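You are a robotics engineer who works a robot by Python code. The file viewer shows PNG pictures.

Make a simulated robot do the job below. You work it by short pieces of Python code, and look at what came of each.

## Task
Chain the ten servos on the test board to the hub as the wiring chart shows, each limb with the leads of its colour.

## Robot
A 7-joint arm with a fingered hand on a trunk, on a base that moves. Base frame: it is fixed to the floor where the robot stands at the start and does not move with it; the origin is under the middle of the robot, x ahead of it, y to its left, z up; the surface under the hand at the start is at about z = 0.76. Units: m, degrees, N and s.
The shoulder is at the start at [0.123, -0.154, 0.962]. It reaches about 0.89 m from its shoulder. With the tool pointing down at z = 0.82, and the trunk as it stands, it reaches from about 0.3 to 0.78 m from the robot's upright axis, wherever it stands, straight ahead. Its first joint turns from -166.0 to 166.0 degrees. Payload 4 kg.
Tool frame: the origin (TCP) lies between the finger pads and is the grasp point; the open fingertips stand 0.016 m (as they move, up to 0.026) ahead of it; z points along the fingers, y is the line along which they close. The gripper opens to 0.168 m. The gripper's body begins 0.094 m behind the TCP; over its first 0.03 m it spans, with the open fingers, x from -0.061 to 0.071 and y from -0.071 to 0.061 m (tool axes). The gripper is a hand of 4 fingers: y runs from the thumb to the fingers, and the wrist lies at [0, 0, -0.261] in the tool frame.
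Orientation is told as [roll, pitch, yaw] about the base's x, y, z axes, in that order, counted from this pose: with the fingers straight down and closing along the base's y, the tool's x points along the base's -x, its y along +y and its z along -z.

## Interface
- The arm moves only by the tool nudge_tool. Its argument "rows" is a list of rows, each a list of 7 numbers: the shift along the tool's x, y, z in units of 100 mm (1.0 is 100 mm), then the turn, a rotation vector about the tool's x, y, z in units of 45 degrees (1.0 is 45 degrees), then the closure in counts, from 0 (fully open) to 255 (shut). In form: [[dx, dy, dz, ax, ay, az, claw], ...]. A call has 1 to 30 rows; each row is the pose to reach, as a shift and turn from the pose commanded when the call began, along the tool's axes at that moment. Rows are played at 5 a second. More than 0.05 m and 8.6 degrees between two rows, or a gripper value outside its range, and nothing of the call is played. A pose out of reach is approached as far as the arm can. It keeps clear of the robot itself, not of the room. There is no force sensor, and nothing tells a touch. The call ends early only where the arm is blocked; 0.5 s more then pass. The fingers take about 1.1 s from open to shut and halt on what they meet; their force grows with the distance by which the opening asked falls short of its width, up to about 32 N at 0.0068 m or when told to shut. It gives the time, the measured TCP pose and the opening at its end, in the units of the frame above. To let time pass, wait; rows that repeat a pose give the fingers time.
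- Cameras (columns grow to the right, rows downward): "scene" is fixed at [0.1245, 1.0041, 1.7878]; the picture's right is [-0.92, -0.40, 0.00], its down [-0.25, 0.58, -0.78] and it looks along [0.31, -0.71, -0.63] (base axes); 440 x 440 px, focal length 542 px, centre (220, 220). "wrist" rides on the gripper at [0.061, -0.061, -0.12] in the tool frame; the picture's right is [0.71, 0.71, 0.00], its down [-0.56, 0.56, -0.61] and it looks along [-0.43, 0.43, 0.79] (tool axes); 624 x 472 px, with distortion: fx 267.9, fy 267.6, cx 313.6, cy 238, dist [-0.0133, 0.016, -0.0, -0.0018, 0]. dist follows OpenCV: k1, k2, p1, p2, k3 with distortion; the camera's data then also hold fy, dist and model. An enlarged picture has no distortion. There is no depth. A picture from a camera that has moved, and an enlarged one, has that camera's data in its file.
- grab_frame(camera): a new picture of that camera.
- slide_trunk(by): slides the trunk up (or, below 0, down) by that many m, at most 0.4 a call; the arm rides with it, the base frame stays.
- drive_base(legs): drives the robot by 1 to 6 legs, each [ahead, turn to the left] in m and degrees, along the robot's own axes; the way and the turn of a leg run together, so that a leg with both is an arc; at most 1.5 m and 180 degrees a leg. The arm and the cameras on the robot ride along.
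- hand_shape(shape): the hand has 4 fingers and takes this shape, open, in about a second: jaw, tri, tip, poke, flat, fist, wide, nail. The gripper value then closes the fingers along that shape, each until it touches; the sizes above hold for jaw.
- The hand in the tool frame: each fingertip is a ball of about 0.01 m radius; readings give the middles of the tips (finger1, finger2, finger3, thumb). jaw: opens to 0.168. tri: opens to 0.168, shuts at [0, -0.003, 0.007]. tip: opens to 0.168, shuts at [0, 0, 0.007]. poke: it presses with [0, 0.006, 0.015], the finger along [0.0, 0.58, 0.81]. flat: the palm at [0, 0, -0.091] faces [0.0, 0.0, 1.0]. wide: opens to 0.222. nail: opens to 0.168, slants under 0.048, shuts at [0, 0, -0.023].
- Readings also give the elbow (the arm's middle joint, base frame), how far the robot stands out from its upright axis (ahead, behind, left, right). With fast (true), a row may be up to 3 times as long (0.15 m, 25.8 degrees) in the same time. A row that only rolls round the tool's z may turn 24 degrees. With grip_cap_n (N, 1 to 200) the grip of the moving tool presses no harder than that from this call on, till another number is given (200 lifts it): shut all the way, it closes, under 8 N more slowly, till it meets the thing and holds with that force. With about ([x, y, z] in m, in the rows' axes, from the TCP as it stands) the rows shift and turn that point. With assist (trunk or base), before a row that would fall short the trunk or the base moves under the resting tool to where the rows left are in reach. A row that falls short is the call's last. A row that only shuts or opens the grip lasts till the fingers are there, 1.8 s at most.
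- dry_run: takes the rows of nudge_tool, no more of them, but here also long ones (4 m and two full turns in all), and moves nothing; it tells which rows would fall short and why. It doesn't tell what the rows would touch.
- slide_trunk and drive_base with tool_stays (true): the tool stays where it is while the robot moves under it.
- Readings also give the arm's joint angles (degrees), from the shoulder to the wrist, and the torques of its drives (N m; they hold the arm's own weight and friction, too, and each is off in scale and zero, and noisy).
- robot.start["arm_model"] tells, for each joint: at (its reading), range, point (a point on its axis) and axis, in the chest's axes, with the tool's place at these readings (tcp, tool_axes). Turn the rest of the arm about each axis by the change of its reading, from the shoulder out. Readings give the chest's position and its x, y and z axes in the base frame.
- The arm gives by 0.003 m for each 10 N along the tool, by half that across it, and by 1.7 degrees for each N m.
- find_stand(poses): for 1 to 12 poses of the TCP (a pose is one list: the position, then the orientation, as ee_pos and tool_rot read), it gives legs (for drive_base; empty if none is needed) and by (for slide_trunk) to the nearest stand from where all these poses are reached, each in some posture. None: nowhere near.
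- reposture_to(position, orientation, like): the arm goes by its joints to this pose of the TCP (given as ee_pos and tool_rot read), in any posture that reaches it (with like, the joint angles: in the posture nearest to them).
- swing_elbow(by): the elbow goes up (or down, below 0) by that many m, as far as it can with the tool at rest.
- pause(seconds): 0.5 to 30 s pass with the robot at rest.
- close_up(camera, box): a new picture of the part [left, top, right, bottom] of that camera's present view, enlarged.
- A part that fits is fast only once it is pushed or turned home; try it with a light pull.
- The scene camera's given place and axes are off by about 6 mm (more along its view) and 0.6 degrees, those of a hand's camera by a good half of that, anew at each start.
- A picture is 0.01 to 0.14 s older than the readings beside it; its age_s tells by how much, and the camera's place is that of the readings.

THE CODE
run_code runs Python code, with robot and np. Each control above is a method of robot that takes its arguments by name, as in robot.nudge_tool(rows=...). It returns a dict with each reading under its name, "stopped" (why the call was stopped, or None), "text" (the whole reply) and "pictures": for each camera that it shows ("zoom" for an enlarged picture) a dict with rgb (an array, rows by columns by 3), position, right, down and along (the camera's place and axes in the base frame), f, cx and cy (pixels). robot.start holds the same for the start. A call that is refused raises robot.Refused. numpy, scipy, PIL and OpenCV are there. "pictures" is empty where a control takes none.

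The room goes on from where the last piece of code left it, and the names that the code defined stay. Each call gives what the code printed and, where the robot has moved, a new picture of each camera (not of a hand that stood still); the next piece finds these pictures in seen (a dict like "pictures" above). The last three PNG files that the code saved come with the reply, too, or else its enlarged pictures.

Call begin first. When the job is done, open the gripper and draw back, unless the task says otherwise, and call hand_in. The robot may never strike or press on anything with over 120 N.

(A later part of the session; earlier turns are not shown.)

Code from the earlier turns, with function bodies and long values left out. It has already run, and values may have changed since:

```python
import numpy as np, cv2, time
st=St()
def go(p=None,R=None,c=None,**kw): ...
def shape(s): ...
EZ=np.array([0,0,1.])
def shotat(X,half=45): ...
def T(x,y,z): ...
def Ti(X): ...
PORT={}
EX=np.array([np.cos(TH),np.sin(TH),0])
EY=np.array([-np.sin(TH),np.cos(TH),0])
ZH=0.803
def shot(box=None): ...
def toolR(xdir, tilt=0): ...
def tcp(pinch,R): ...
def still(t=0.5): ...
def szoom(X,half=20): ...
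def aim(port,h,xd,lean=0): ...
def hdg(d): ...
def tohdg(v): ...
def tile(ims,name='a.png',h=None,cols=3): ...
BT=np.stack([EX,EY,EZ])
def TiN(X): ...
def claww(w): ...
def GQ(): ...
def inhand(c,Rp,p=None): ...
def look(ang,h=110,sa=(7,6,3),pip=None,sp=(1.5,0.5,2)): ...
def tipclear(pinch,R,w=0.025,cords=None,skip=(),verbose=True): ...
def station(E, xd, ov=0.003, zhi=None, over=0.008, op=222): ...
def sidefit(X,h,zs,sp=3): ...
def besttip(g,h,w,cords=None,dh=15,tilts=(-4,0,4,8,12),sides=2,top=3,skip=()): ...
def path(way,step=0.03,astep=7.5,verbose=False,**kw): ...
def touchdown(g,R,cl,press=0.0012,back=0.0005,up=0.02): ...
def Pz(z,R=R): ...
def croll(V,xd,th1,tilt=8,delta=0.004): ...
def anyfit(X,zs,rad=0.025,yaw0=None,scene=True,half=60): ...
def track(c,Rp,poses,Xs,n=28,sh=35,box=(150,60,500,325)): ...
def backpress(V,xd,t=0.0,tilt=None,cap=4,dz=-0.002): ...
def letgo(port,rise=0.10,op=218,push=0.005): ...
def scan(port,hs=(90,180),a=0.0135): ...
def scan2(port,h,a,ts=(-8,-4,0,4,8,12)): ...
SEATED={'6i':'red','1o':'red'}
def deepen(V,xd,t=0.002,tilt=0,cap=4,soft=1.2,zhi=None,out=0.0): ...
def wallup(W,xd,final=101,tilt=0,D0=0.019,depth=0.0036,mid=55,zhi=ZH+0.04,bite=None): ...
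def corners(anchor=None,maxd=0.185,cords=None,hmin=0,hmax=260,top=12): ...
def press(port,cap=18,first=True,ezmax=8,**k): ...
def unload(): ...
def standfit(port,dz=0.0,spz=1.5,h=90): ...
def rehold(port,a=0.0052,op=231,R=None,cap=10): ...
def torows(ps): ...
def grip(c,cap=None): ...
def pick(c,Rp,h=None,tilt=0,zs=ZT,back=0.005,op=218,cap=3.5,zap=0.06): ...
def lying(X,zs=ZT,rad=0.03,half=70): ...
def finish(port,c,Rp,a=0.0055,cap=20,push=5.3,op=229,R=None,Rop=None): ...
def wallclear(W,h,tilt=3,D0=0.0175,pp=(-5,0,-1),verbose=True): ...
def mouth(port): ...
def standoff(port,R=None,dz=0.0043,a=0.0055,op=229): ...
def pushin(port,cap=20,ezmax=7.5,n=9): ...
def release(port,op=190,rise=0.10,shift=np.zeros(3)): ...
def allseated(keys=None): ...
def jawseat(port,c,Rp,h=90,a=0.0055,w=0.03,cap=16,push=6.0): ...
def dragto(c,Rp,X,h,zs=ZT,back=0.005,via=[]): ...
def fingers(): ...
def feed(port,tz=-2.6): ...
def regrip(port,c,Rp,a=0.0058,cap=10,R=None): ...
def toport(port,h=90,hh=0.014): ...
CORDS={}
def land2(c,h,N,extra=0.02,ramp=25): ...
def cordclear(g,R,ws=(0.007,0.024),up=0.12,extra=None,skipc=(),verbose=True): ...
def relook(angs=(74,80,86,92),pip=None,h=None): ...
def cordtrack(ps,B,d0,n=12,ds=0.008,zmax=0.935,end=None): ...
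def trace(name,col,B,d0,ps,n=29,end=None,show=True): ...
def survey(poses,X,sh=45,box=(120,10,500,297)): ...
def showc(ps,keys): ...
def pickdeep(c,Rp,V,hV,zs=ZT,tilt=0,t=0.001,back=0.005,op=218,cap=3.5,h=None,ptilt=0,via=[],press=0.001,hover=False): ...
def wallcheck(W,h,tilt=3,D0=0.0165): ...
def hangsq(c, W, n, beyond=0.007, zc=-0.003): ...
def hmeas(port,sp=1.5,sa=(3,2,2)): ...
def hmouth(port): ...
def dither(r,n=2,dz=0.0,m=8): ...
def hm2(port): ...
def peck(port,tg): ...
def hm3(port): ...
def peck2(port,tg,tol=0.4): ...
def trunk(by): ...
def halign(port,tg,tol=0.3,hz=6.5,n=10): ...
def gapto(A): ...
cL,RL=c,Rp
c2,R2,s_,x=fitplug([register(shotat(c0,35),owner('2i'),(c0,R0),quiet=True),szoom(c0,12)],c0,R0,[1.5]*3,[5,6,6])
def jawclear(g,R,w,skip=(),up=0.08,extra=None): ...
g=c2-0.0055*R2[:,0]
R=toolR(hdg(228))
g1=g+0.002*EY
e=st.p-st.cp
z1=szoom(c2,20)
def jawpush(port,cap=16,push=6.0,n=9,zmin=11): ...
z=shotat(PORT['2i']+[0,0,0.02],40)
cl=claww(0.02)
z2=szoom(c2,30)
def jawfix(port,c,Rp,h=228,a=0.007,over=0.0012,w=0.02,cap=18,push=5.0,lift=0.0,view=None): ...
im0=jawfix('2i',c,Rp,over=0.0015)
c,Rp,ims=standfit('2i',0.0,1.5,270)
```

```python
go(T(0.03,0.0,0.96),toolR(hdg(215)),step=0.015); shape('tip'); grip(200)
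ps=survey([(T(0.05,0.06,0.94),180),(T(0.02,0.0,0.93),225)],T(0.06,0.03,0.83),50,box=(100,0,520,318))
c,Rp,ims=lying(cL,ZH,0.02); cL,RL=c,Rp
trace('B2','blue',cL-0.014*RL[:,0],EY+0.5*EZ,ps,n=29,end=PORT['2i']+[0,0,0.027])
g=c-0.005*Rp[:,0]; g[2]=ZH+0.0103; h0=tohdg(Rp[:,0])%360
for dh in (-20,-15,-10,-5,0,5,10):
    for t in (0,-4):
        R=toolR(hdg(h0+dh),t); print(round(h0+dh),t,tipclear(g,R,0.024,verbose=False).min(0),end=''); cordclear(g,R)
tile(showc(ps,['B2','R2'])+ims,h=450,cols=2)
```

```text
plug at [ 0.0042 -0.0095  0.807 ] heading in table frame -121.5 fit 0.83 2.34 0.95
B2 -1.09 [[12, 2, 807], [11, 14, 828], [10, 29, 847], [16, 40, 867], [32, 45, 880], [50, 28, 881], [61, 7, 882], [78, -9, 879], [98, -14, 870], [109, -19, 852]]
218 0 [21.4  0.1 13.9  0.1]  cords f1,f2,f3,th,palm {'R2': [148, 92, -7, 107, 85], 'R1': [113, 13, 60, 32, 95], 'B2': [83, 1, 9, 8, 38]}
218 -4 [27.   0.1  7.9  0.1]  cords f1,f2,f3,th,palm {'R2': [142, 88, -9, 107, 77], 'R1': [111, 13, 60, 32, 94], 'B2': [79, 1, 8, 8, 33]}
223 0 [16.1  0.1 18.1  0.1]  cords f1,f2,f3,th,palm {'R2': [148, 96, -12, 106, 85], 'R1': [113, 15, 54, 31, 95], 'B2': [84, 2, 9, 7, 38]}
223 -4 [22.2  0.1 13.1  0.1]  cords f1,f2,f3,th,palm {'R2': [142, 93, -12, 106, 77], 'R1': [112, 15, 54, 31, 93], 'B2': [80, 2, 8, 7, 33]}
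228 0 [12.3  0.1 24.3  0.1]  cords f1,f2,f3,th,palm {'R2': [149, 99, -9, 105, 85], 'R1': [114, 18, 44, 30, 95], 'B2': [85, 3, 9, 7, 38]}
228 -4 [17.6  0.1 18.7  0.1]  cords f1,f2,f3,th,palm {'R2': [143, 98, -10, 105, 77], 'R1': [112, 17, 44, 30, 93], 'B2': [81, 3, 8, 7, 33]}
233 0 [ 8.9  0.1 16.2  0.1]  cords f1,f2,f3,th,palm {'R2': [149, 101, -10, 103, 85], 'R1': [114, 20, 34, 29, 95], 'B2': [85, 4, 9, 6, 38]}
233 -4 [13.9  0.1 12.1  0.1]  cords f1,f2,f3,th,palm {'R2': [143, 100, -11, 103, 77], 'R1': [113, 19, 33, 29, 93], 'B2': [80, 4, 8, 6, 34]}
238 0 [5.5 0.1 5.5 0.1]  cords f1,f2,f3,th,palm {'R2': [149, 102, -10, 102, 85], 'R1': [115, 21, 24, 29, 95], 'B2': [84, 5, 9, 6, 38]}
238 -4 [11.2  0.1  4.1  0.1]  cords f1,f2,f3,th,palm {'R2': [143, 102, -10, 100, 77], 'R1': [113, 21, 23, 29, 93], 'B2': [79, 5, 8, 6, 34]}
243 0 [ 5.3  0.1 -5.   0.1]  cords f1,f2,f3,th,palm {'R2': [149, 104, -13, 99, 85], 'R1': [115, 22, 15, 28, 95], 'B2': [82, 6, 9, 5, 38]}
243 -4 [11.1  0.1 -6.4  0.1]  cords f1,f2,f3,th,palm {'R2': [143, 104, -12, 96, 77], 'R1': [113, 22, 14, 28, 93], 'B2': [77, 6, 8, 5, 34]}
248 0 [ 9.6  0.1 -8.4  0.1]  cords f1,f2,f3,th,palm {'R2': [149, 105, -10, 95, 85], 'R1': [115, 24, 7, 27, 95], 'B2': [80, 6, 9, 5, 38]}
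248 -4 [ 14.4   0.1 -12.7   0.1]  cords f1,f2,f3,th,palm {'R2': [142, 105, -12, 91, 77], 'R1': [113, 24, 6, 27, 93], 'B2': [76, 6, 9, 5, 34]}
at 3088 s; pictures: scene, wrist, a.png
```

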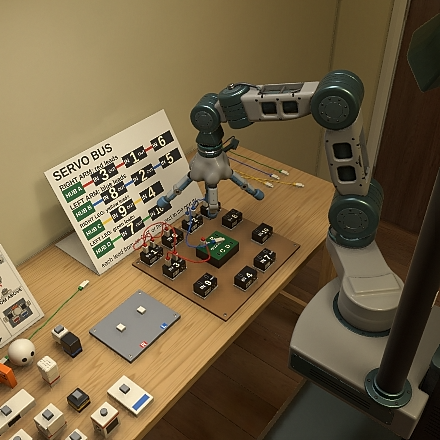

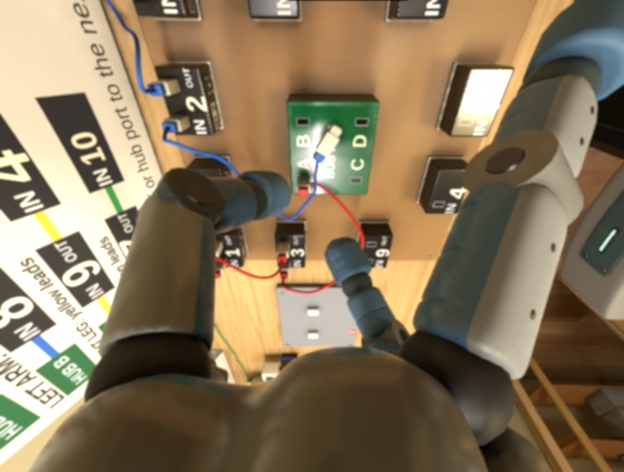

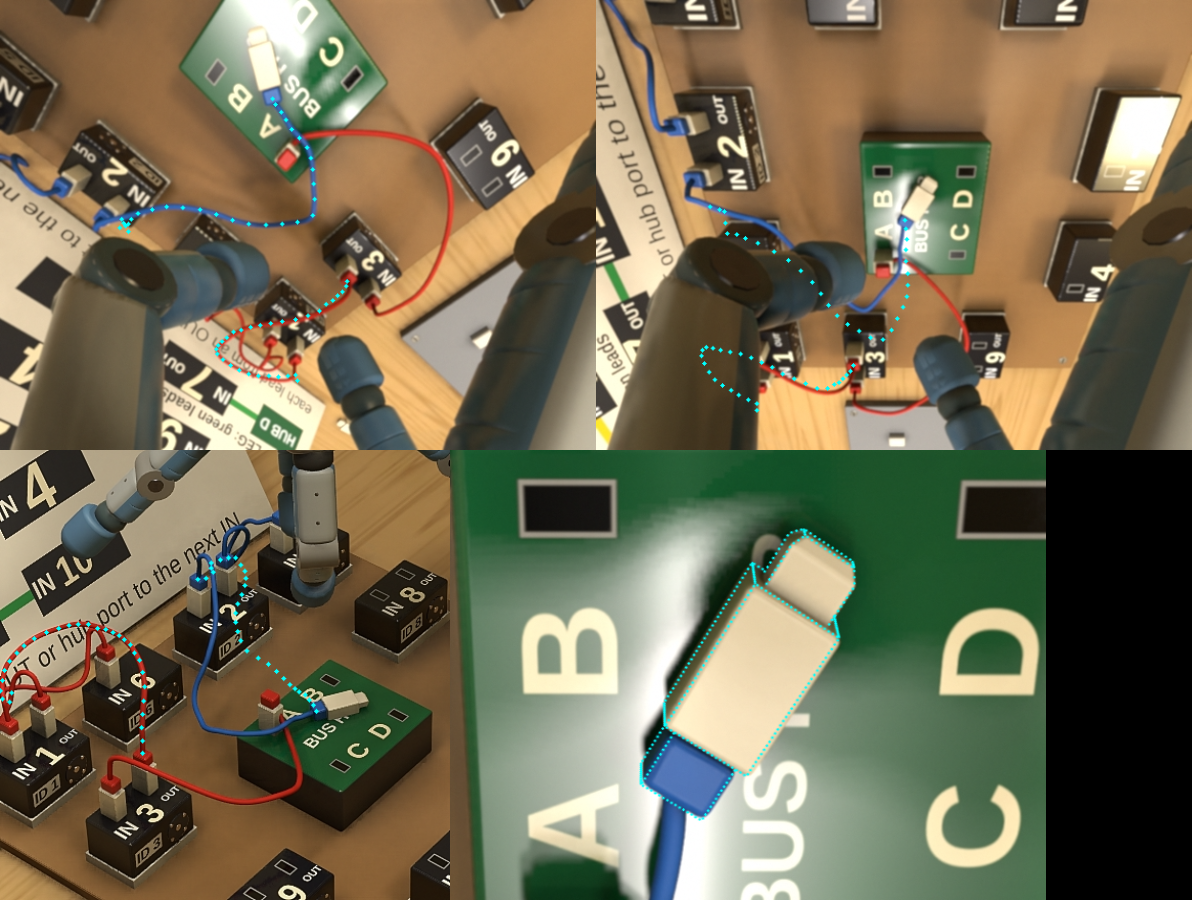

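```python
CORDS.pop('B2')
def pick2(c,Rp,zs,h=None,tilt=0,lat=0.0,back=0.005,op=218,cap=3.5,hover=False,out=None,zlo=0.006):
    R=toolR(Rp[:,0] if h is None else hdg(h),tilt); g=c-back*Rp[:,0]; g[2]=zs+0.0103; d=lat*hdg(tohdg(R[:,0]))
    go(np.r_[tcp(g+d,R)[:2],max(st.cp[2],0.90)],R,op,step=0.02,astep=7); go(tcp(g+d+[0,0,0.06],R),R,op,step=0.02,astep=7)
    if lat: path([(tcp(g+d+[0,0,0.02],R),R,op,0.01),(tcp(g+d+[0,0,zlo+0.002],R),R,op,0.005),(tcp(g+[0,0,zlo],R),R,op,0.005)])
    else: path([(tcp(g+[0,0,0.02],R),R,op,0.01),(tcp(g+[0,0,zlo],R),R,op,0.004)])
    still(); e=st.p-st.cp; assert np.abs(e).max()<0.004
    if hover: go(tcp(g,R)-0.6*e*[1,1,0]-[0,0,0.0003],step=0.0015); still(); e=BT@(st.p-tcp(g,R))*1000
    else:
        go(tcp(g,R)-0.6*e*[1,1,0]-[0,0,0.001],step=0.0015); still(); e=BT@(st.p-tcp(g,R))*1000; go(st.cp+[0,0,0.0008])
    grip(255,cap=cap); still(0.5); w0=st.w
    print('pick err',np.round(e,1),'w',w0,np.round(st.tips[[1,3],1:]*1000,1).tolist())
    if w0>0.0115: go(st.cp+[0,0,0.001]); still(0.5); print(' w',st.w)
    assert 0.0012<st.w<0.013 and abs(st.tips[[1,3],1].mean())<0.003,'grip failed'
    st.d=dict(pip=np.array([-back*1000,0,6.5]),ang=0); return g,R
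def deep2(V,hV,tilt=2,t=0.001,way=[],zc=None,back=0.005):
    R2=toolR(hdg(hV),tilt); P=lambda z: tcp(V+[0,0,z],R2); zc=P(0.024)[2] if zc is None else zc
    path(list(way)+[(np.r_[P(0)[:2],zc],R2,255,0.011),(P(0.0155),R2,255,0.006),(P(0.010),R2,255,0.002)],astep=6); w1=st.w; assert w1>0.001,'lost'
    grip(255,cap=1.2); go(P(0.004+t-0.0015),step=0.0012); still(); e=BT@(st.p-st.cp)*1000; z=szoom(V,14); print(' deepen err',np.round(e,1),w1,st.w); grip(255,cap=4)
    go(st.cp+[0,0,0.02],step=0.005); still(); st.d=dict(pip=np.array([-back*1000,0,0.0]),ang=0)
    return [z['rgb']]+look(0,None,sp=(1.5,0.5,2.5),sa=(7,12,3))
g,R=pick2(cL,RL,ZH,h=234,tilt=-2,lat=0.035); z1=szoom(T(0.04,0.04,0.83),45)['rgb']
path([(st.cp+[0,0,0.004],None,255,0.003),(st.cp+[0,0,0.016]+0.032*hdg(234),None,255,0.006)]); z2=szoom(T(0.04,0.04,0.83),45)['rgb']; print(st.w)
tile([z1,z2],h=550,cols=2)
```

```text
pick err [ 0.4 -0.   0.9] w 0.0099 [[14.4, 5.9], [-12.9, 6.3]]
0.0098
at 3100 s; pictures: scene, wrist, a.png
```

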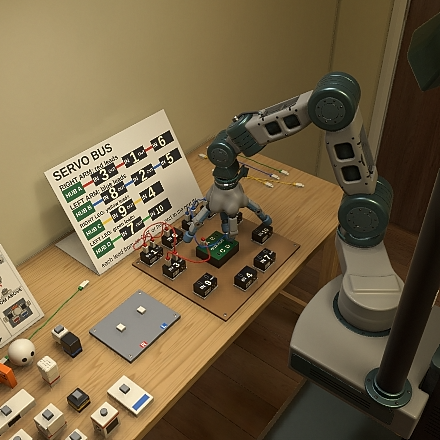

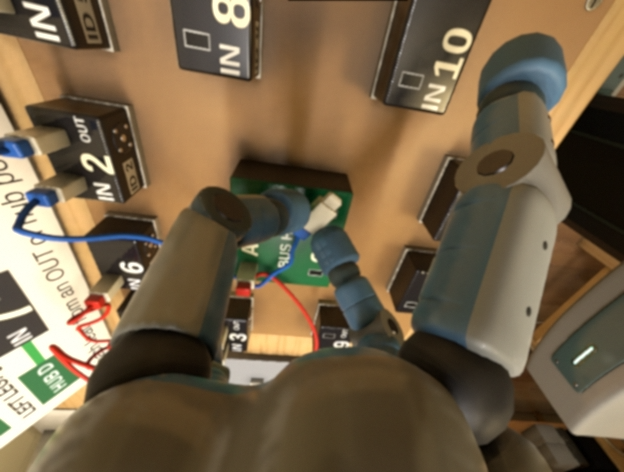

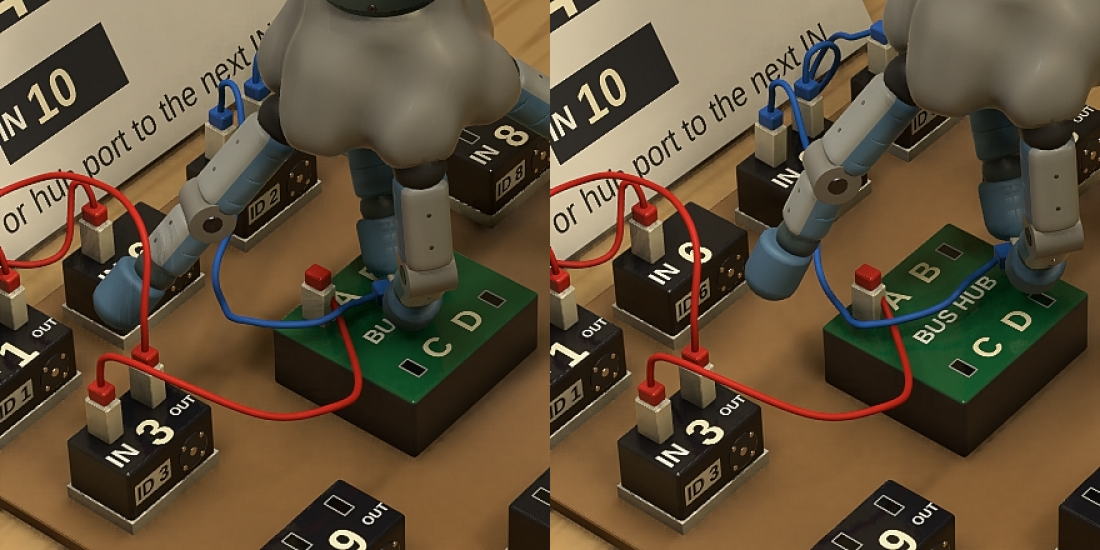

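```python
go(st.cp+[0,0,0.045],step=0.007); z1=szoom(T(0.04,0.0,0.85),50)['rgb']; print(st.w)
go(T(0.003,-0.075,0.885),toolR(hdg(228),0),step=0.007,astep=3); still(); z2=szoom(T(0.04,-0.02,0.85),50)['rgb']; print(st.w)
tile([z1,z2],h=550,cols=2)
```

```text
0.0098
0.0095
at 3104 s; pictures: scene, wrist, a.png
```

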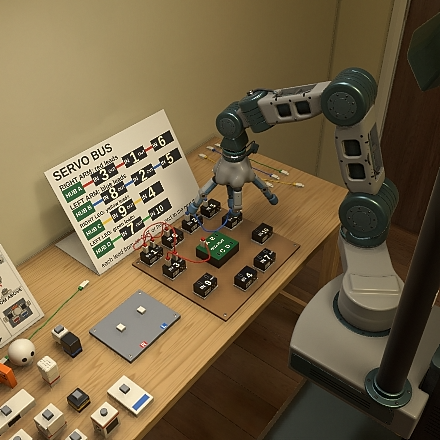

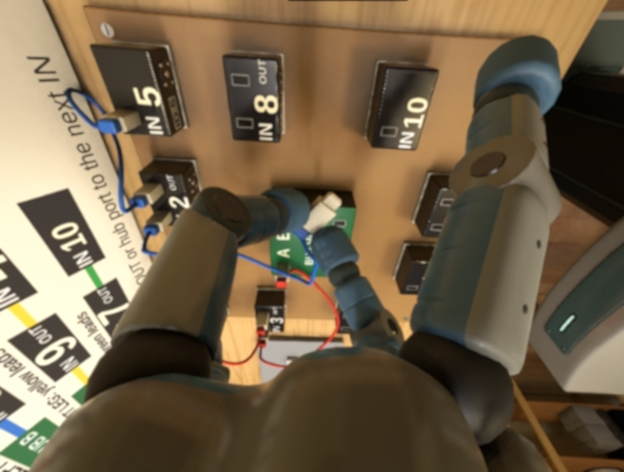

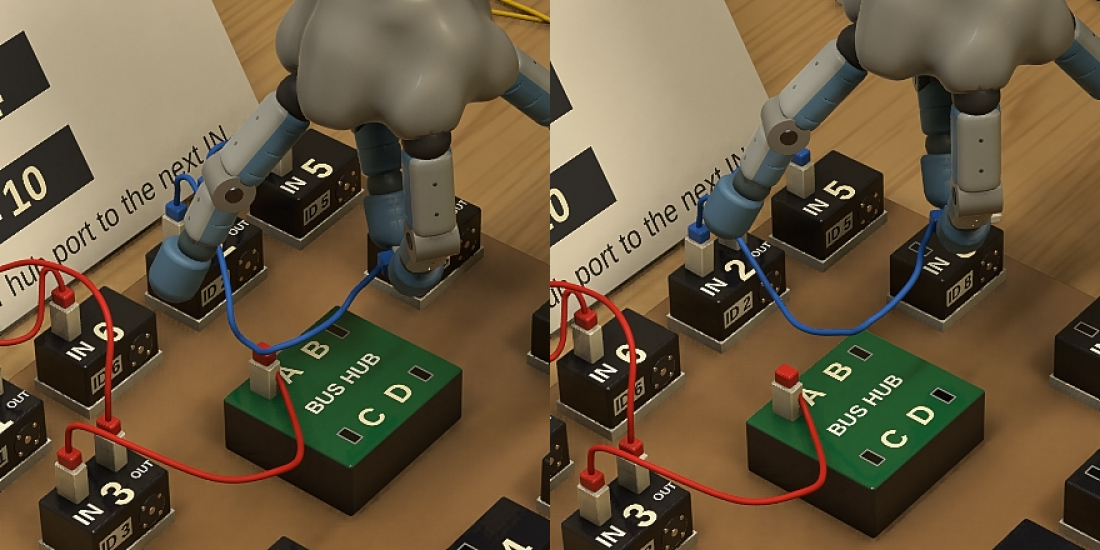

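```python
V8=T(0.0267,-0.1519,ZH)
ims=deep2(V8,225,tilt=4,zc=0.87)
tile(ims+[szoom(T(0.06,-0.08,0.83),50)['rgb']],h=450,cols=4)
```

```text
deepen err [-0.4  0.1 -0.8] 0.0096 0.0092
fit 1.91 0.74 {'pip': array([-5.1,  0. , -1.5]), 'ang': -1.0, 'skew': array([-1.8,  1.3]), 'down': 3.0} w 0.0094
at 3113 s; pictures: scene, wrist, a.png
```

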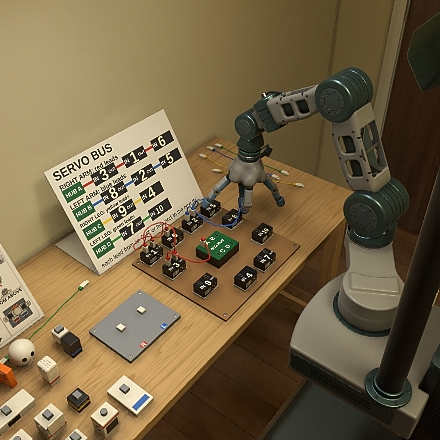

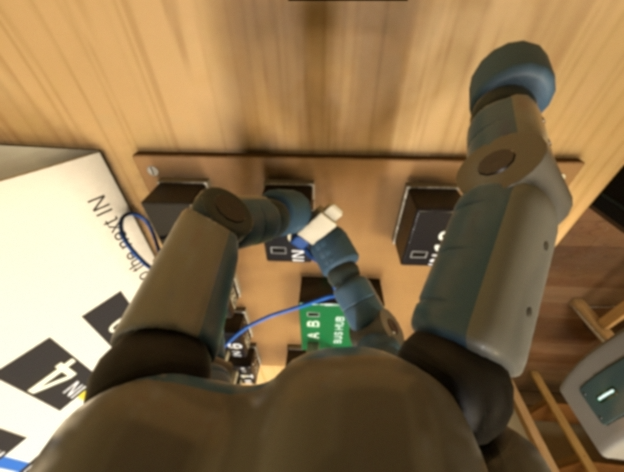

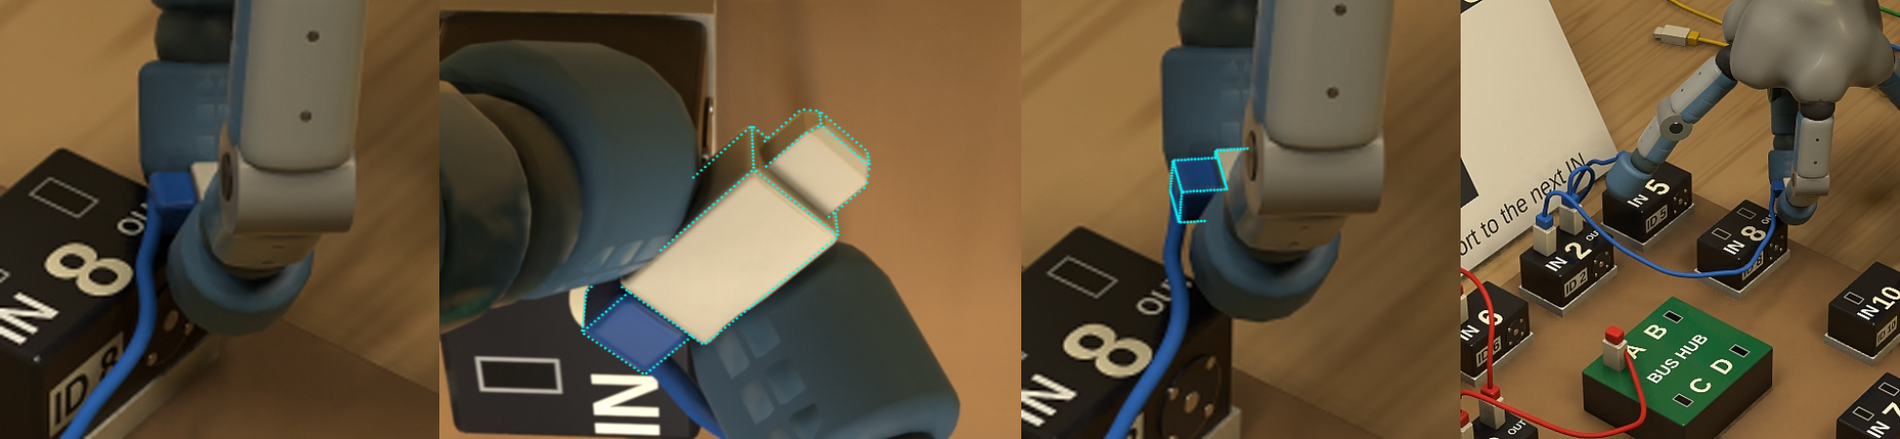

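```python
go(st.cp+[0,0,0.045],step=0.01); W=T(0.047,-0.0985,ZH); wallcheck(W,261,3)
go(T(0.05,-0.085,0.88),toolR(hdg(261),3),step=0.008,astep=4)
a=wallup(W,hdg(261),95,3,0.0165,zhi=0.834); z=szoom(T(0.06,-0.04,0.83),50)['rgb']
ims=relook(angs=(76,82,88,94))
tile(ims+[z],h=450,cols=4)
```

```text
wall [ 0.047  -0.0985] 261 3 [ 7.2  4.1 16.2  4.1] cords 9
  JOINTS [  57.3  -59.5   24.7  104.    -5.1   50.7 -164.4]
 wall err [-1.1 -0.2 -0.8] 0.0093
fit 1.09 {'pip': array([-4.3,  0.1, -0. ]), 'ang': 82.3, 'skew': array([-0.5,  0.4]), 'down': 85.4} w 0.0093
at 3127 s; pictures: scene, wrist, a.png
```

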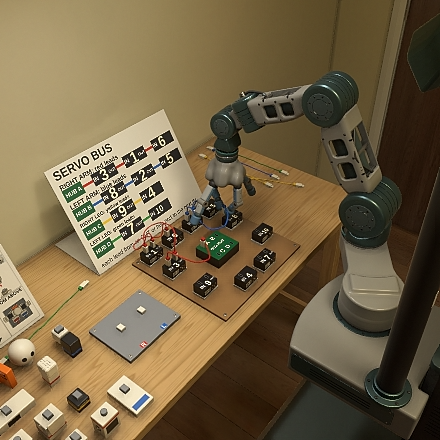

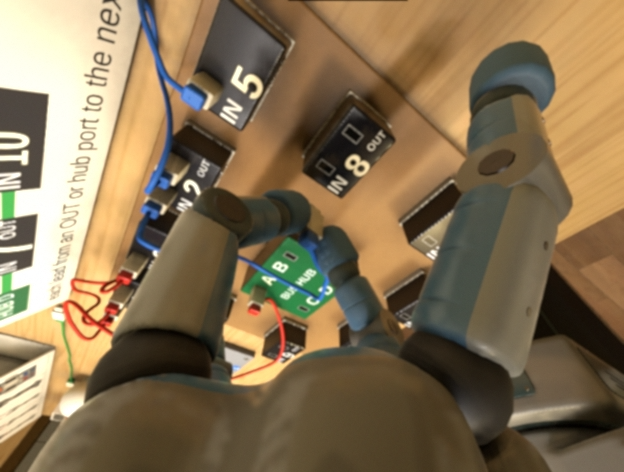

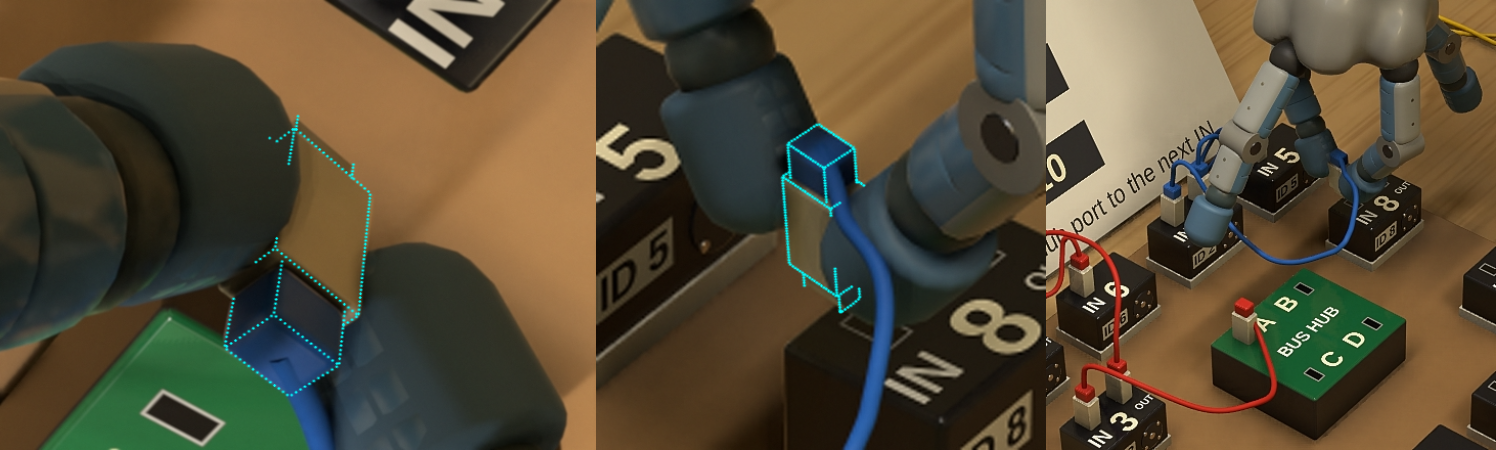

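```python
pp,R=aim('8o',0.014,hdg(270)); print(tohdg(R[:,0]),np.degrees(np.arcsin(-R[2,0])))
print(robot.dry_run(rows=torows([(pp,R,255)]))['text'])
print(st.r['joint angles'],st.r['elbow'],st.r['robot x, y, heading'])
```

```text
-89.68725035086021 7.681552043881091
every row is in reach
fingertips at the last pose, as now bent (base frame): [[0.545, -0.239, 0.83], [0.559, -0.132, 0.839], [0.6, -0.034, 0.859], [0.584, -0.139, 0.838]]
[56.2, -59.0, 21.9, 102.5, -5.5, 54.8, -163.2] [0.3244, -0.0557, 1.2433] [0.0828, 0.1436, -14.8]
at 3127 s; pictures: scene, wrist
```

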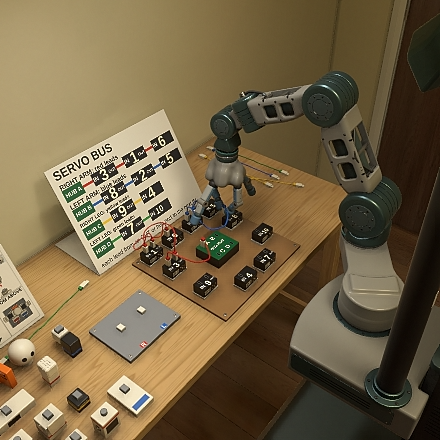

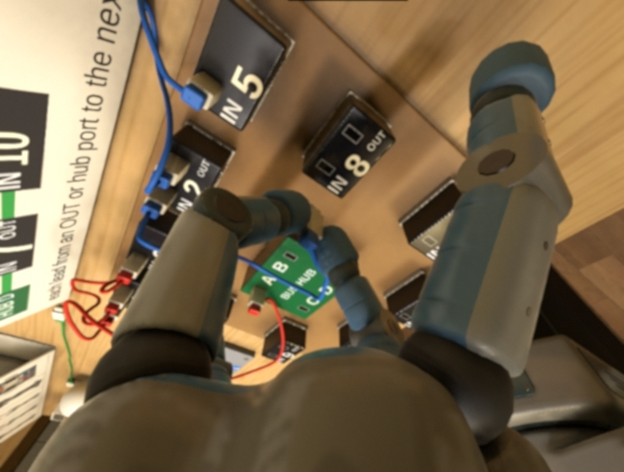

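```python
grip(255,cap=5); go(st.cp+[0,0,0.008],step=0.004)
ims=toport('8o',270); print(st.r['joint angles'],st.r['elbow'],tohdg(st.R[:,0]))
tile(ims+[szoom(T(0.06,-0.06,0.83),50)['rgb']],h=450,cols=4)
```

```text
tool hdg -89.7 tilt 7.7
 clear f1,f2,f3,th [[52.0, 7.2, 43.3, 7.5], [44.8, 7.2, 33.0, 7.5], [38.6, 7.2, 23.9, 7.5]]
  JOINTS [  70.9  -65.6   32.4   88.6  -14.6   59.2 -172.5]
  tip [ 0.7 -0.4 14.1] lean [ 1.  -2.1] yaw -1.2 pip [-3.6 -0.8 -1. ] ang 80.3 cc 0.33 err [ 0.6  1.1 -1.1]
  JOINTS [  70.5  -63.1   34.1   87.7  -18.9   59.4 -172.1]
  tip [-1.   0.8  7.3] lean [ 0.6 -0.3] yaw -0.5 pip [-4.4 -0.4 -0.6] ang 79.9 cc 0.31 err [-0.7  1.7  0.7]
[70.6, -63.2, 34.1, 87.8, -18.9, 59.3, -172.1] [0.3184, -0.1021, 1.2158] -88.79024807328821
at 3133 s; pictures: scene, wrist, a.png
```

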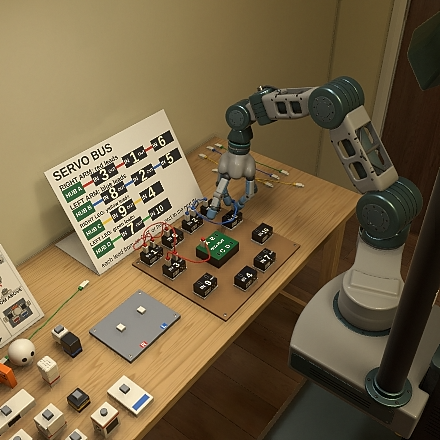

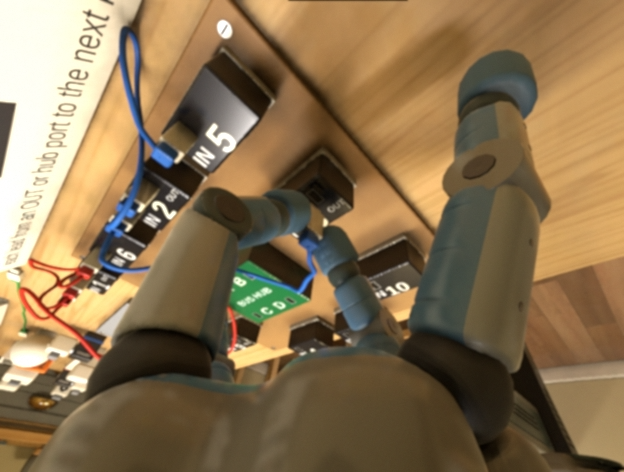

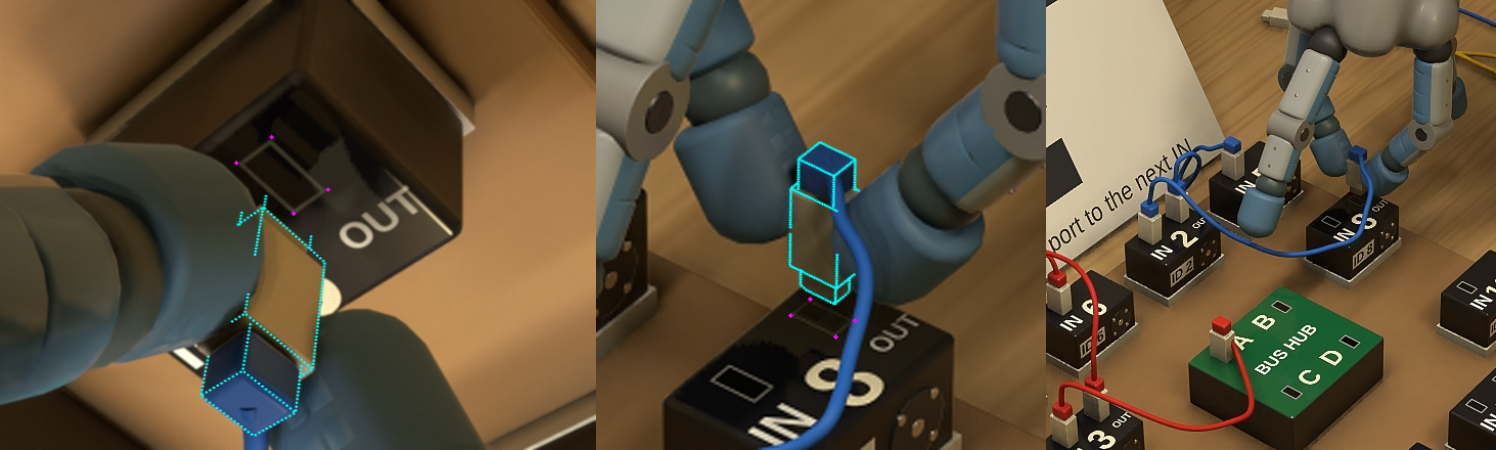

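```python
ims=mouth('8o')
assert np.hypot(*st.e[:2])<1.0 and np.abs(st.lean).max()<4
ims=feed('8o')
if st.e[2]<-1.2: c,Rp,ims=pushin('8o',cap=16); print(inhand(c,Rp))
tile(ims+[szoom(T(0.06,-0.06,0.83),45)['rgb']],h=450,cols=4)
```

```text
tip [ 0.8 -0.5  4.1] lean [ 0.7 -0.5] yaw -0.9 pip [-4.4 -0.3 -0.5] ang 79.8 cc 0.21 err [-0.2  0.2 -0.1]
  tip [ 0.3 -0.   1.3] lean [ 0.8 -0.8] yaw -1.0 pip [-4.  -0.5 -0.9] ang 79.4 cc 0.24 err [ 0.6  0.6 -0.2]
  JOINTS [  70.5  -63.1   34.9   87.8  -18.5   58.6 -172.6]
  feed [(0.6, 0.5), (0.5, 1.8), (-2.8, -0.1)] w 0.0092
  tip [-1.2  0.3 -1.1] lean [-0.9 -2.6] yaw -0.9 pip [-2.5 -0.6 -1.2] ang 77.7 cc 0.14 err [ 0.  -0.5 -0.1]
at 3139 s; pictures: scene, wrist, a.png
```

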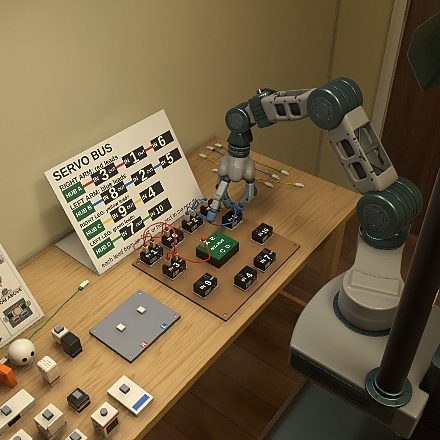

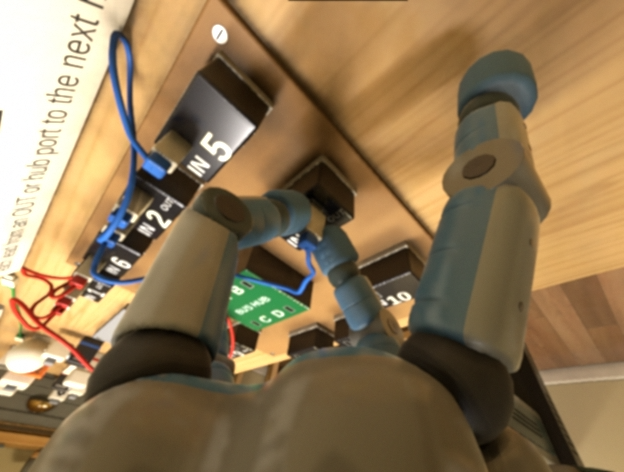

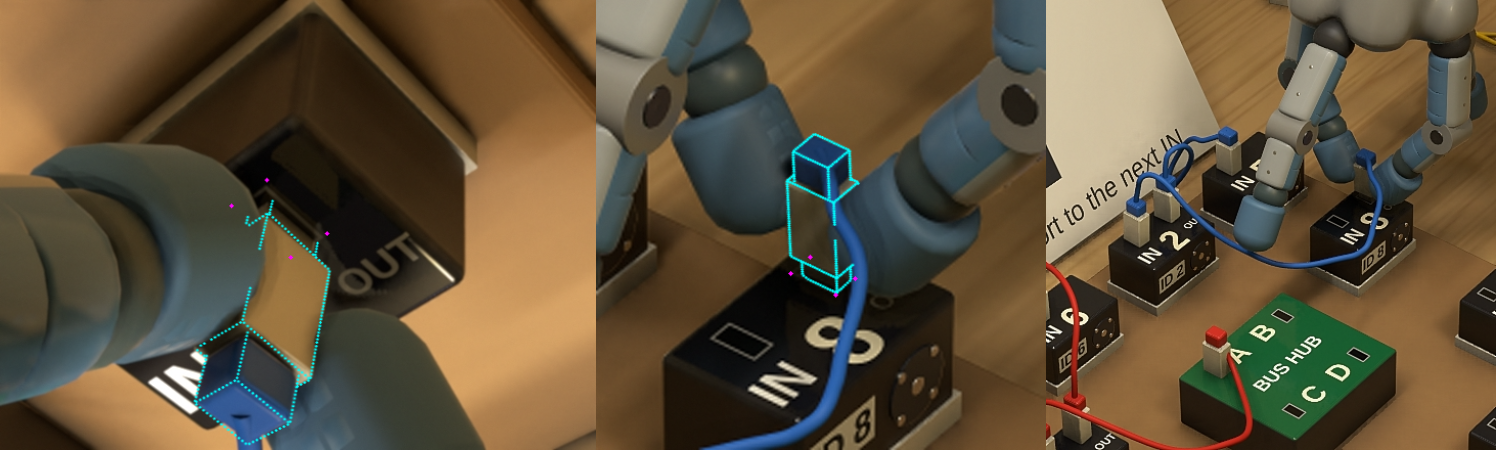

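```python
def bright(im,g=0.55): return (255*(im/255.0)**g).astype(np.uint8)
c,Rp,ims=standfit('8o',0.005,1.5,270)
tile([bright(i) for i in ims]+[bright(szoom(PORT['8o']+[0,0,0.008],9)['rgb'])],h=550,cols=4)
```

```text
stand tip [-1.1 -0.1 -1.2] rot [ 1.6 -3.2 -0.7] fit 1.17 0.17
at 3139 s; pictures: a.png
```

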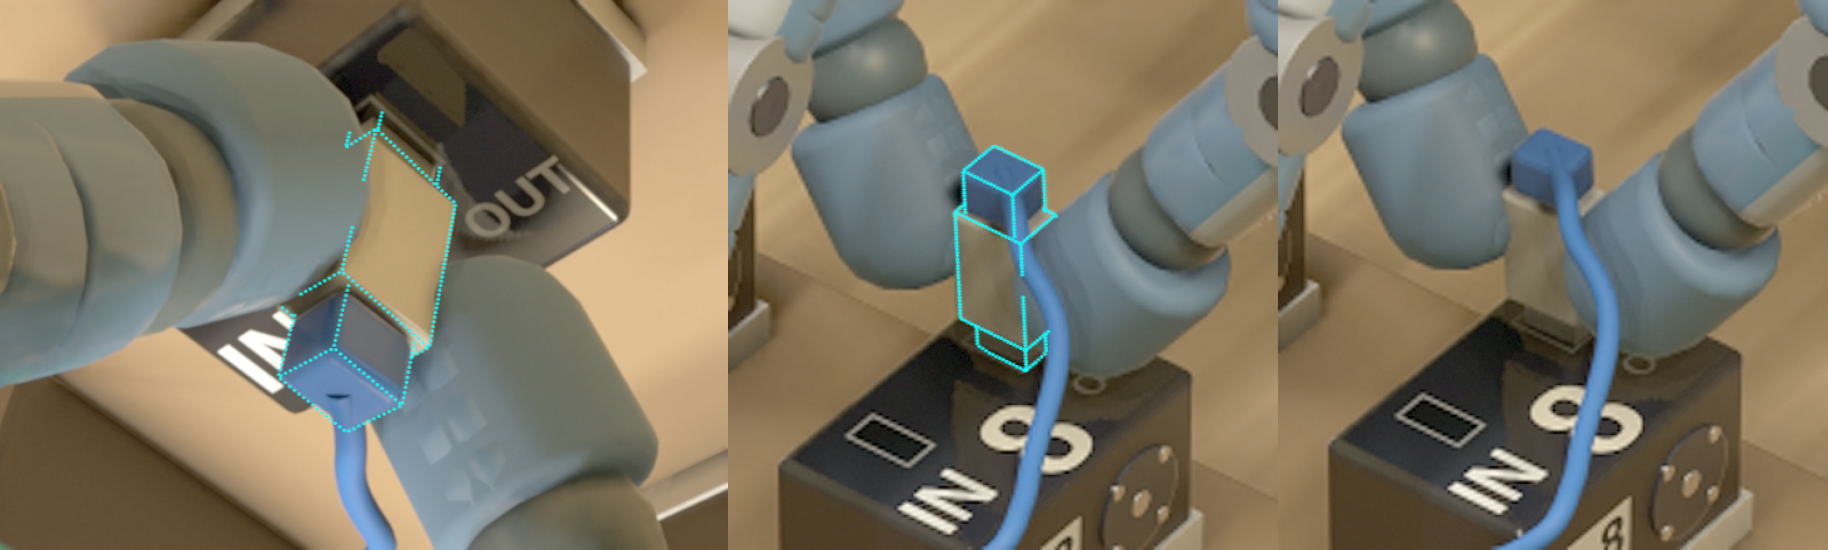

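```python
st.dz=0.0052
c,Rp,ims=pushin('8o',cap=15); print(inhand(c,Rp))
tile([bright(i) for i in ims]+[szoom(T(0.06,-0.06,0.83),45)['rgb']],h=500,cols=4)
```

```text
JOINTS [  71.3  -64.2   35.4   87.3  -18.4   58.6 -172.4]
  ez 1.3 hp 17.8 tip [-0.9  0.1 -1.8] lean [-0.2 -3.3] yaw 0.8 w 0.0097
  JOINTS [  71.4  -64.1   35.4   87.3  -18.5   58.5 -172.5]
  ez 2.0 hp 16.7 tip [-0.7  0.1 -2. ] lean [-0.1 -2. ] yaw -0.2 w 0.0098
  JOINTS [  71.4  -64.1   35.5   87.3  -18.4   58.4 -172.5]
  ez 3.3 hp 16.2 tip [-0.6 -0.5 -2.6] lean [-1.1 -2.9] yaw -2.0 w 0.0096
  JOINTS [  71.3  -64.    35.7   87.1  -18.4   58.4 -172.7]
  ez 3.8 hp 14.9 tip [-0.6 -0.4 -4.9] lean [-0.2 -0.9] yaw -0.9 w 0.0094
  JOINTS [  73.1  -66.1   36.8   86.   -18.4   58.2 -172.4]
  ez 2.5 hp 11.8 tip [-0.6  0.1 -7. ] lean [-0.3  0.2] yaw -1.0 w 0.0094
  JOINTS [  73.2  -66.1   36.9   86.   -18.3   58.  -172.5]
  ez 3.9 hp 11.4 tip [-0.5  0.2 -7.3] lean [-0.2  0.2] yaw -0.5 w 0.0094
  JOINTS [  73.1  -66.1   37.1   86.   -18.3   58.  -172.5]
  ez 5.3 hp 11.0 tip [-0.9 -0.2 -7.4] lean [-1.5 -1. ] yaw -1.8 w 0.0114
{'pip': array([-1.5,  0.1, -0.7]), 'ang': 79.2, 'skew': array([0.7, 3.1]), 'down': 88.2}
at 3148 s; pictures: scene, wrist, a.png
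```

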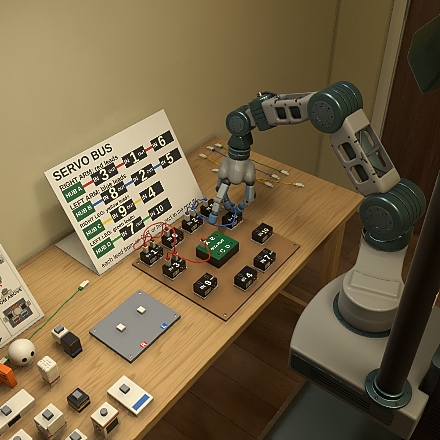

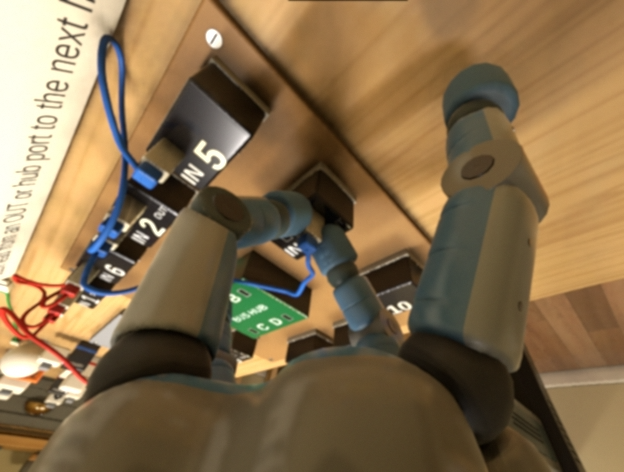

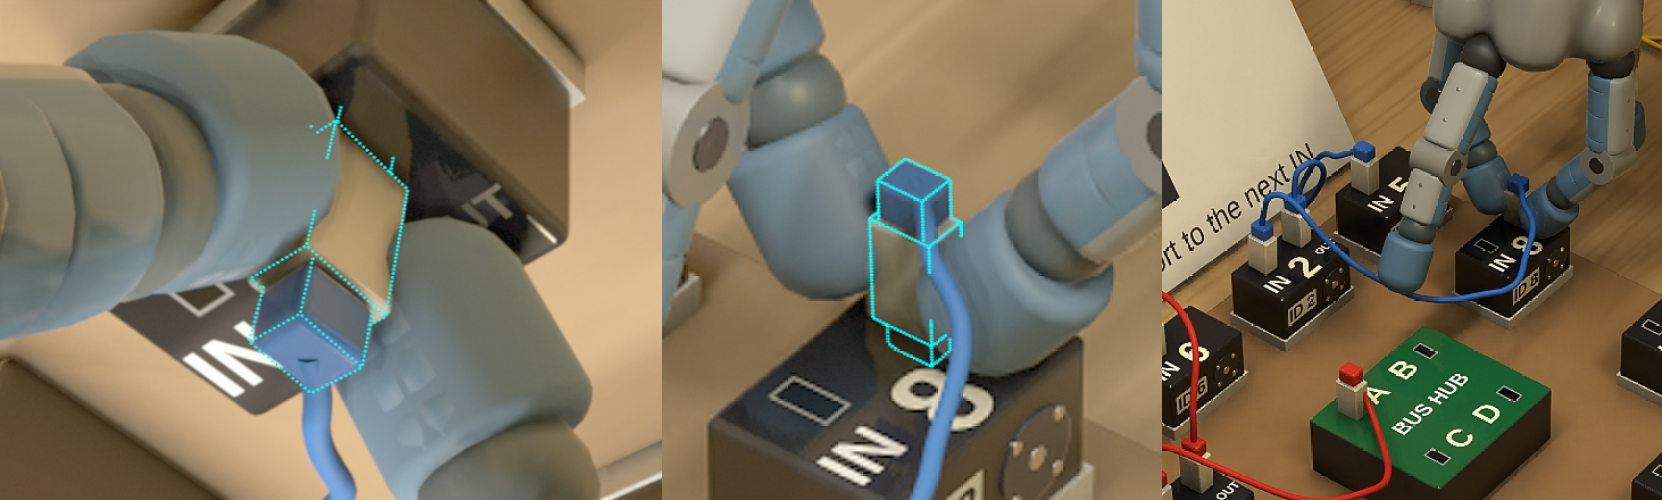

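```python
def letgo(port,op=218):
    unload(); grip(255,cap=6); grip(255,cap=4); still(0.5); grip(255,cap=2.5); still(0.5)
    path([(None,None,238),(st.cp+[0,0,0.002],None,230),(st.cp+[0,0,0.004],None,op),(None,None,op)]); still(); SEATED[port]=st.col
def tipsT(): return np.round(TiN(np.array([st.p+st.R@t for t in st.tips]))*1000).astype(int).tolist()
letgo('8o'); z1=szoom(T(0.06,-0.06,0.83),45)['rgb']; print(tipsT())
go(st.cp+[0,0,0.018],step=0.004); z2=szoom(T(0.06,-0.06,0.83),45)['rgb']
tile([z1,z2],h=550,cols=4)
```

```text
JOINTS [  73.   -66.    36.9   86.   -18.4   58.2 -172.5]
  JOINTS [  73.   -65.9   36.5   86.1  -18.5   58.5 -172.3]
[[54, -264, 814], [30, -139, 817], [49, -19, 858], [74, -138, 817]]
at 3155 s; pictures: scene, wrist, a.png
```

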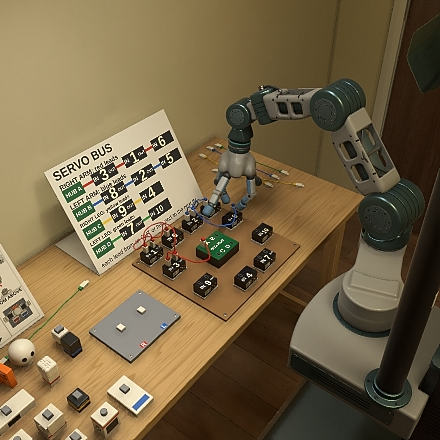

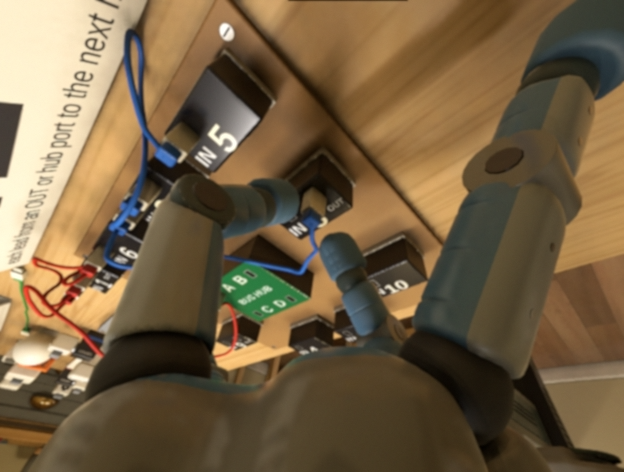

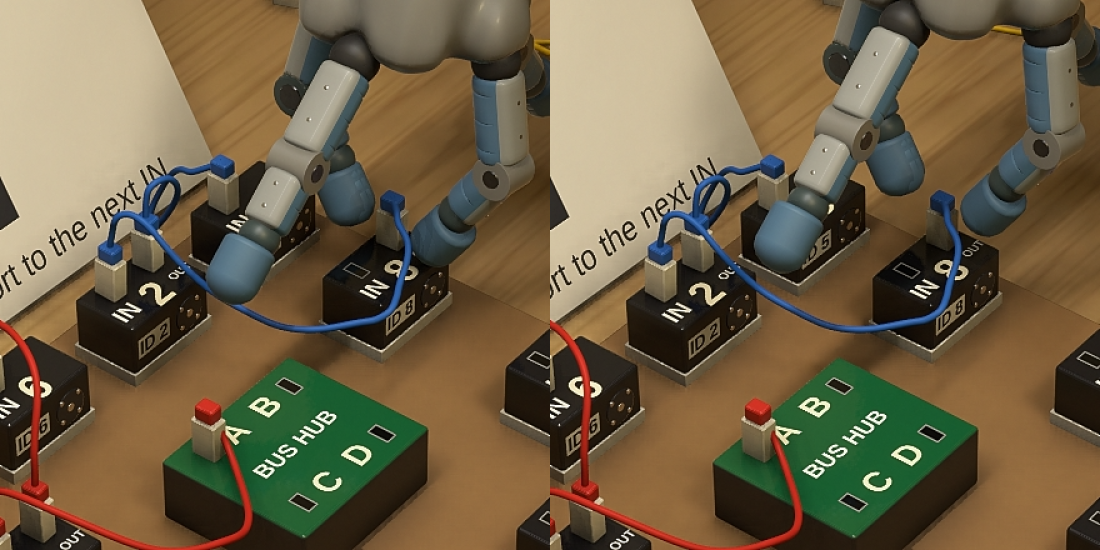

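```python
go(st.cp+[0,0,0.08],step=0.012)
ps=survey([(T(0.06,-0.06,0.93),250),(T(0.03,-0.06,0.93),190),(T(0.06,-0.09,0.93),130)],T(0.06,-0.07,0.82),45,box=(100,0,520,318))
trace('B2','blue',PORT['2i']+[0,0,0.027],EZ,ps,n=29,end=PORT['8o']+[0,0,0.024])
go(T(0.0,-0.25,0.97),toolR(hdg(200)),step=0.02); still()
ims=allseated(['8o','2i','2o','5i'])
tile(showc(ps,['B2'])+[shot()['rgb'],szoom(T(0.12,-0.38,0.76),60)['rgb']],h=450,cols=3)
```

```text
B2 1.55 [[132, -28, 830], [121, -36, 846], [102, -33, 843], [85, -38, 828], [64, -44, 817], [43, -53, 812], [24, -68, 814], [12, -87, 817], [22, -109, 820], [37, -125, 827]]
8o seat dz -0.3 tilt [-0.3 -1.3  0.8] fit 1.23 0.55
2i seat dz 0.3 tilt [-0.9  0.2  3.1] fit 1.49 0.77
2o seat dz 0.6 tilt [-1.   0.1 -0. ] fit 1.18 0.69
5i seat dz -0.0 tilt [ 0.2 -1.8  1.5] fit 1.45 0.78
at 3167 s; pictures: scene, wrist, a.png
```

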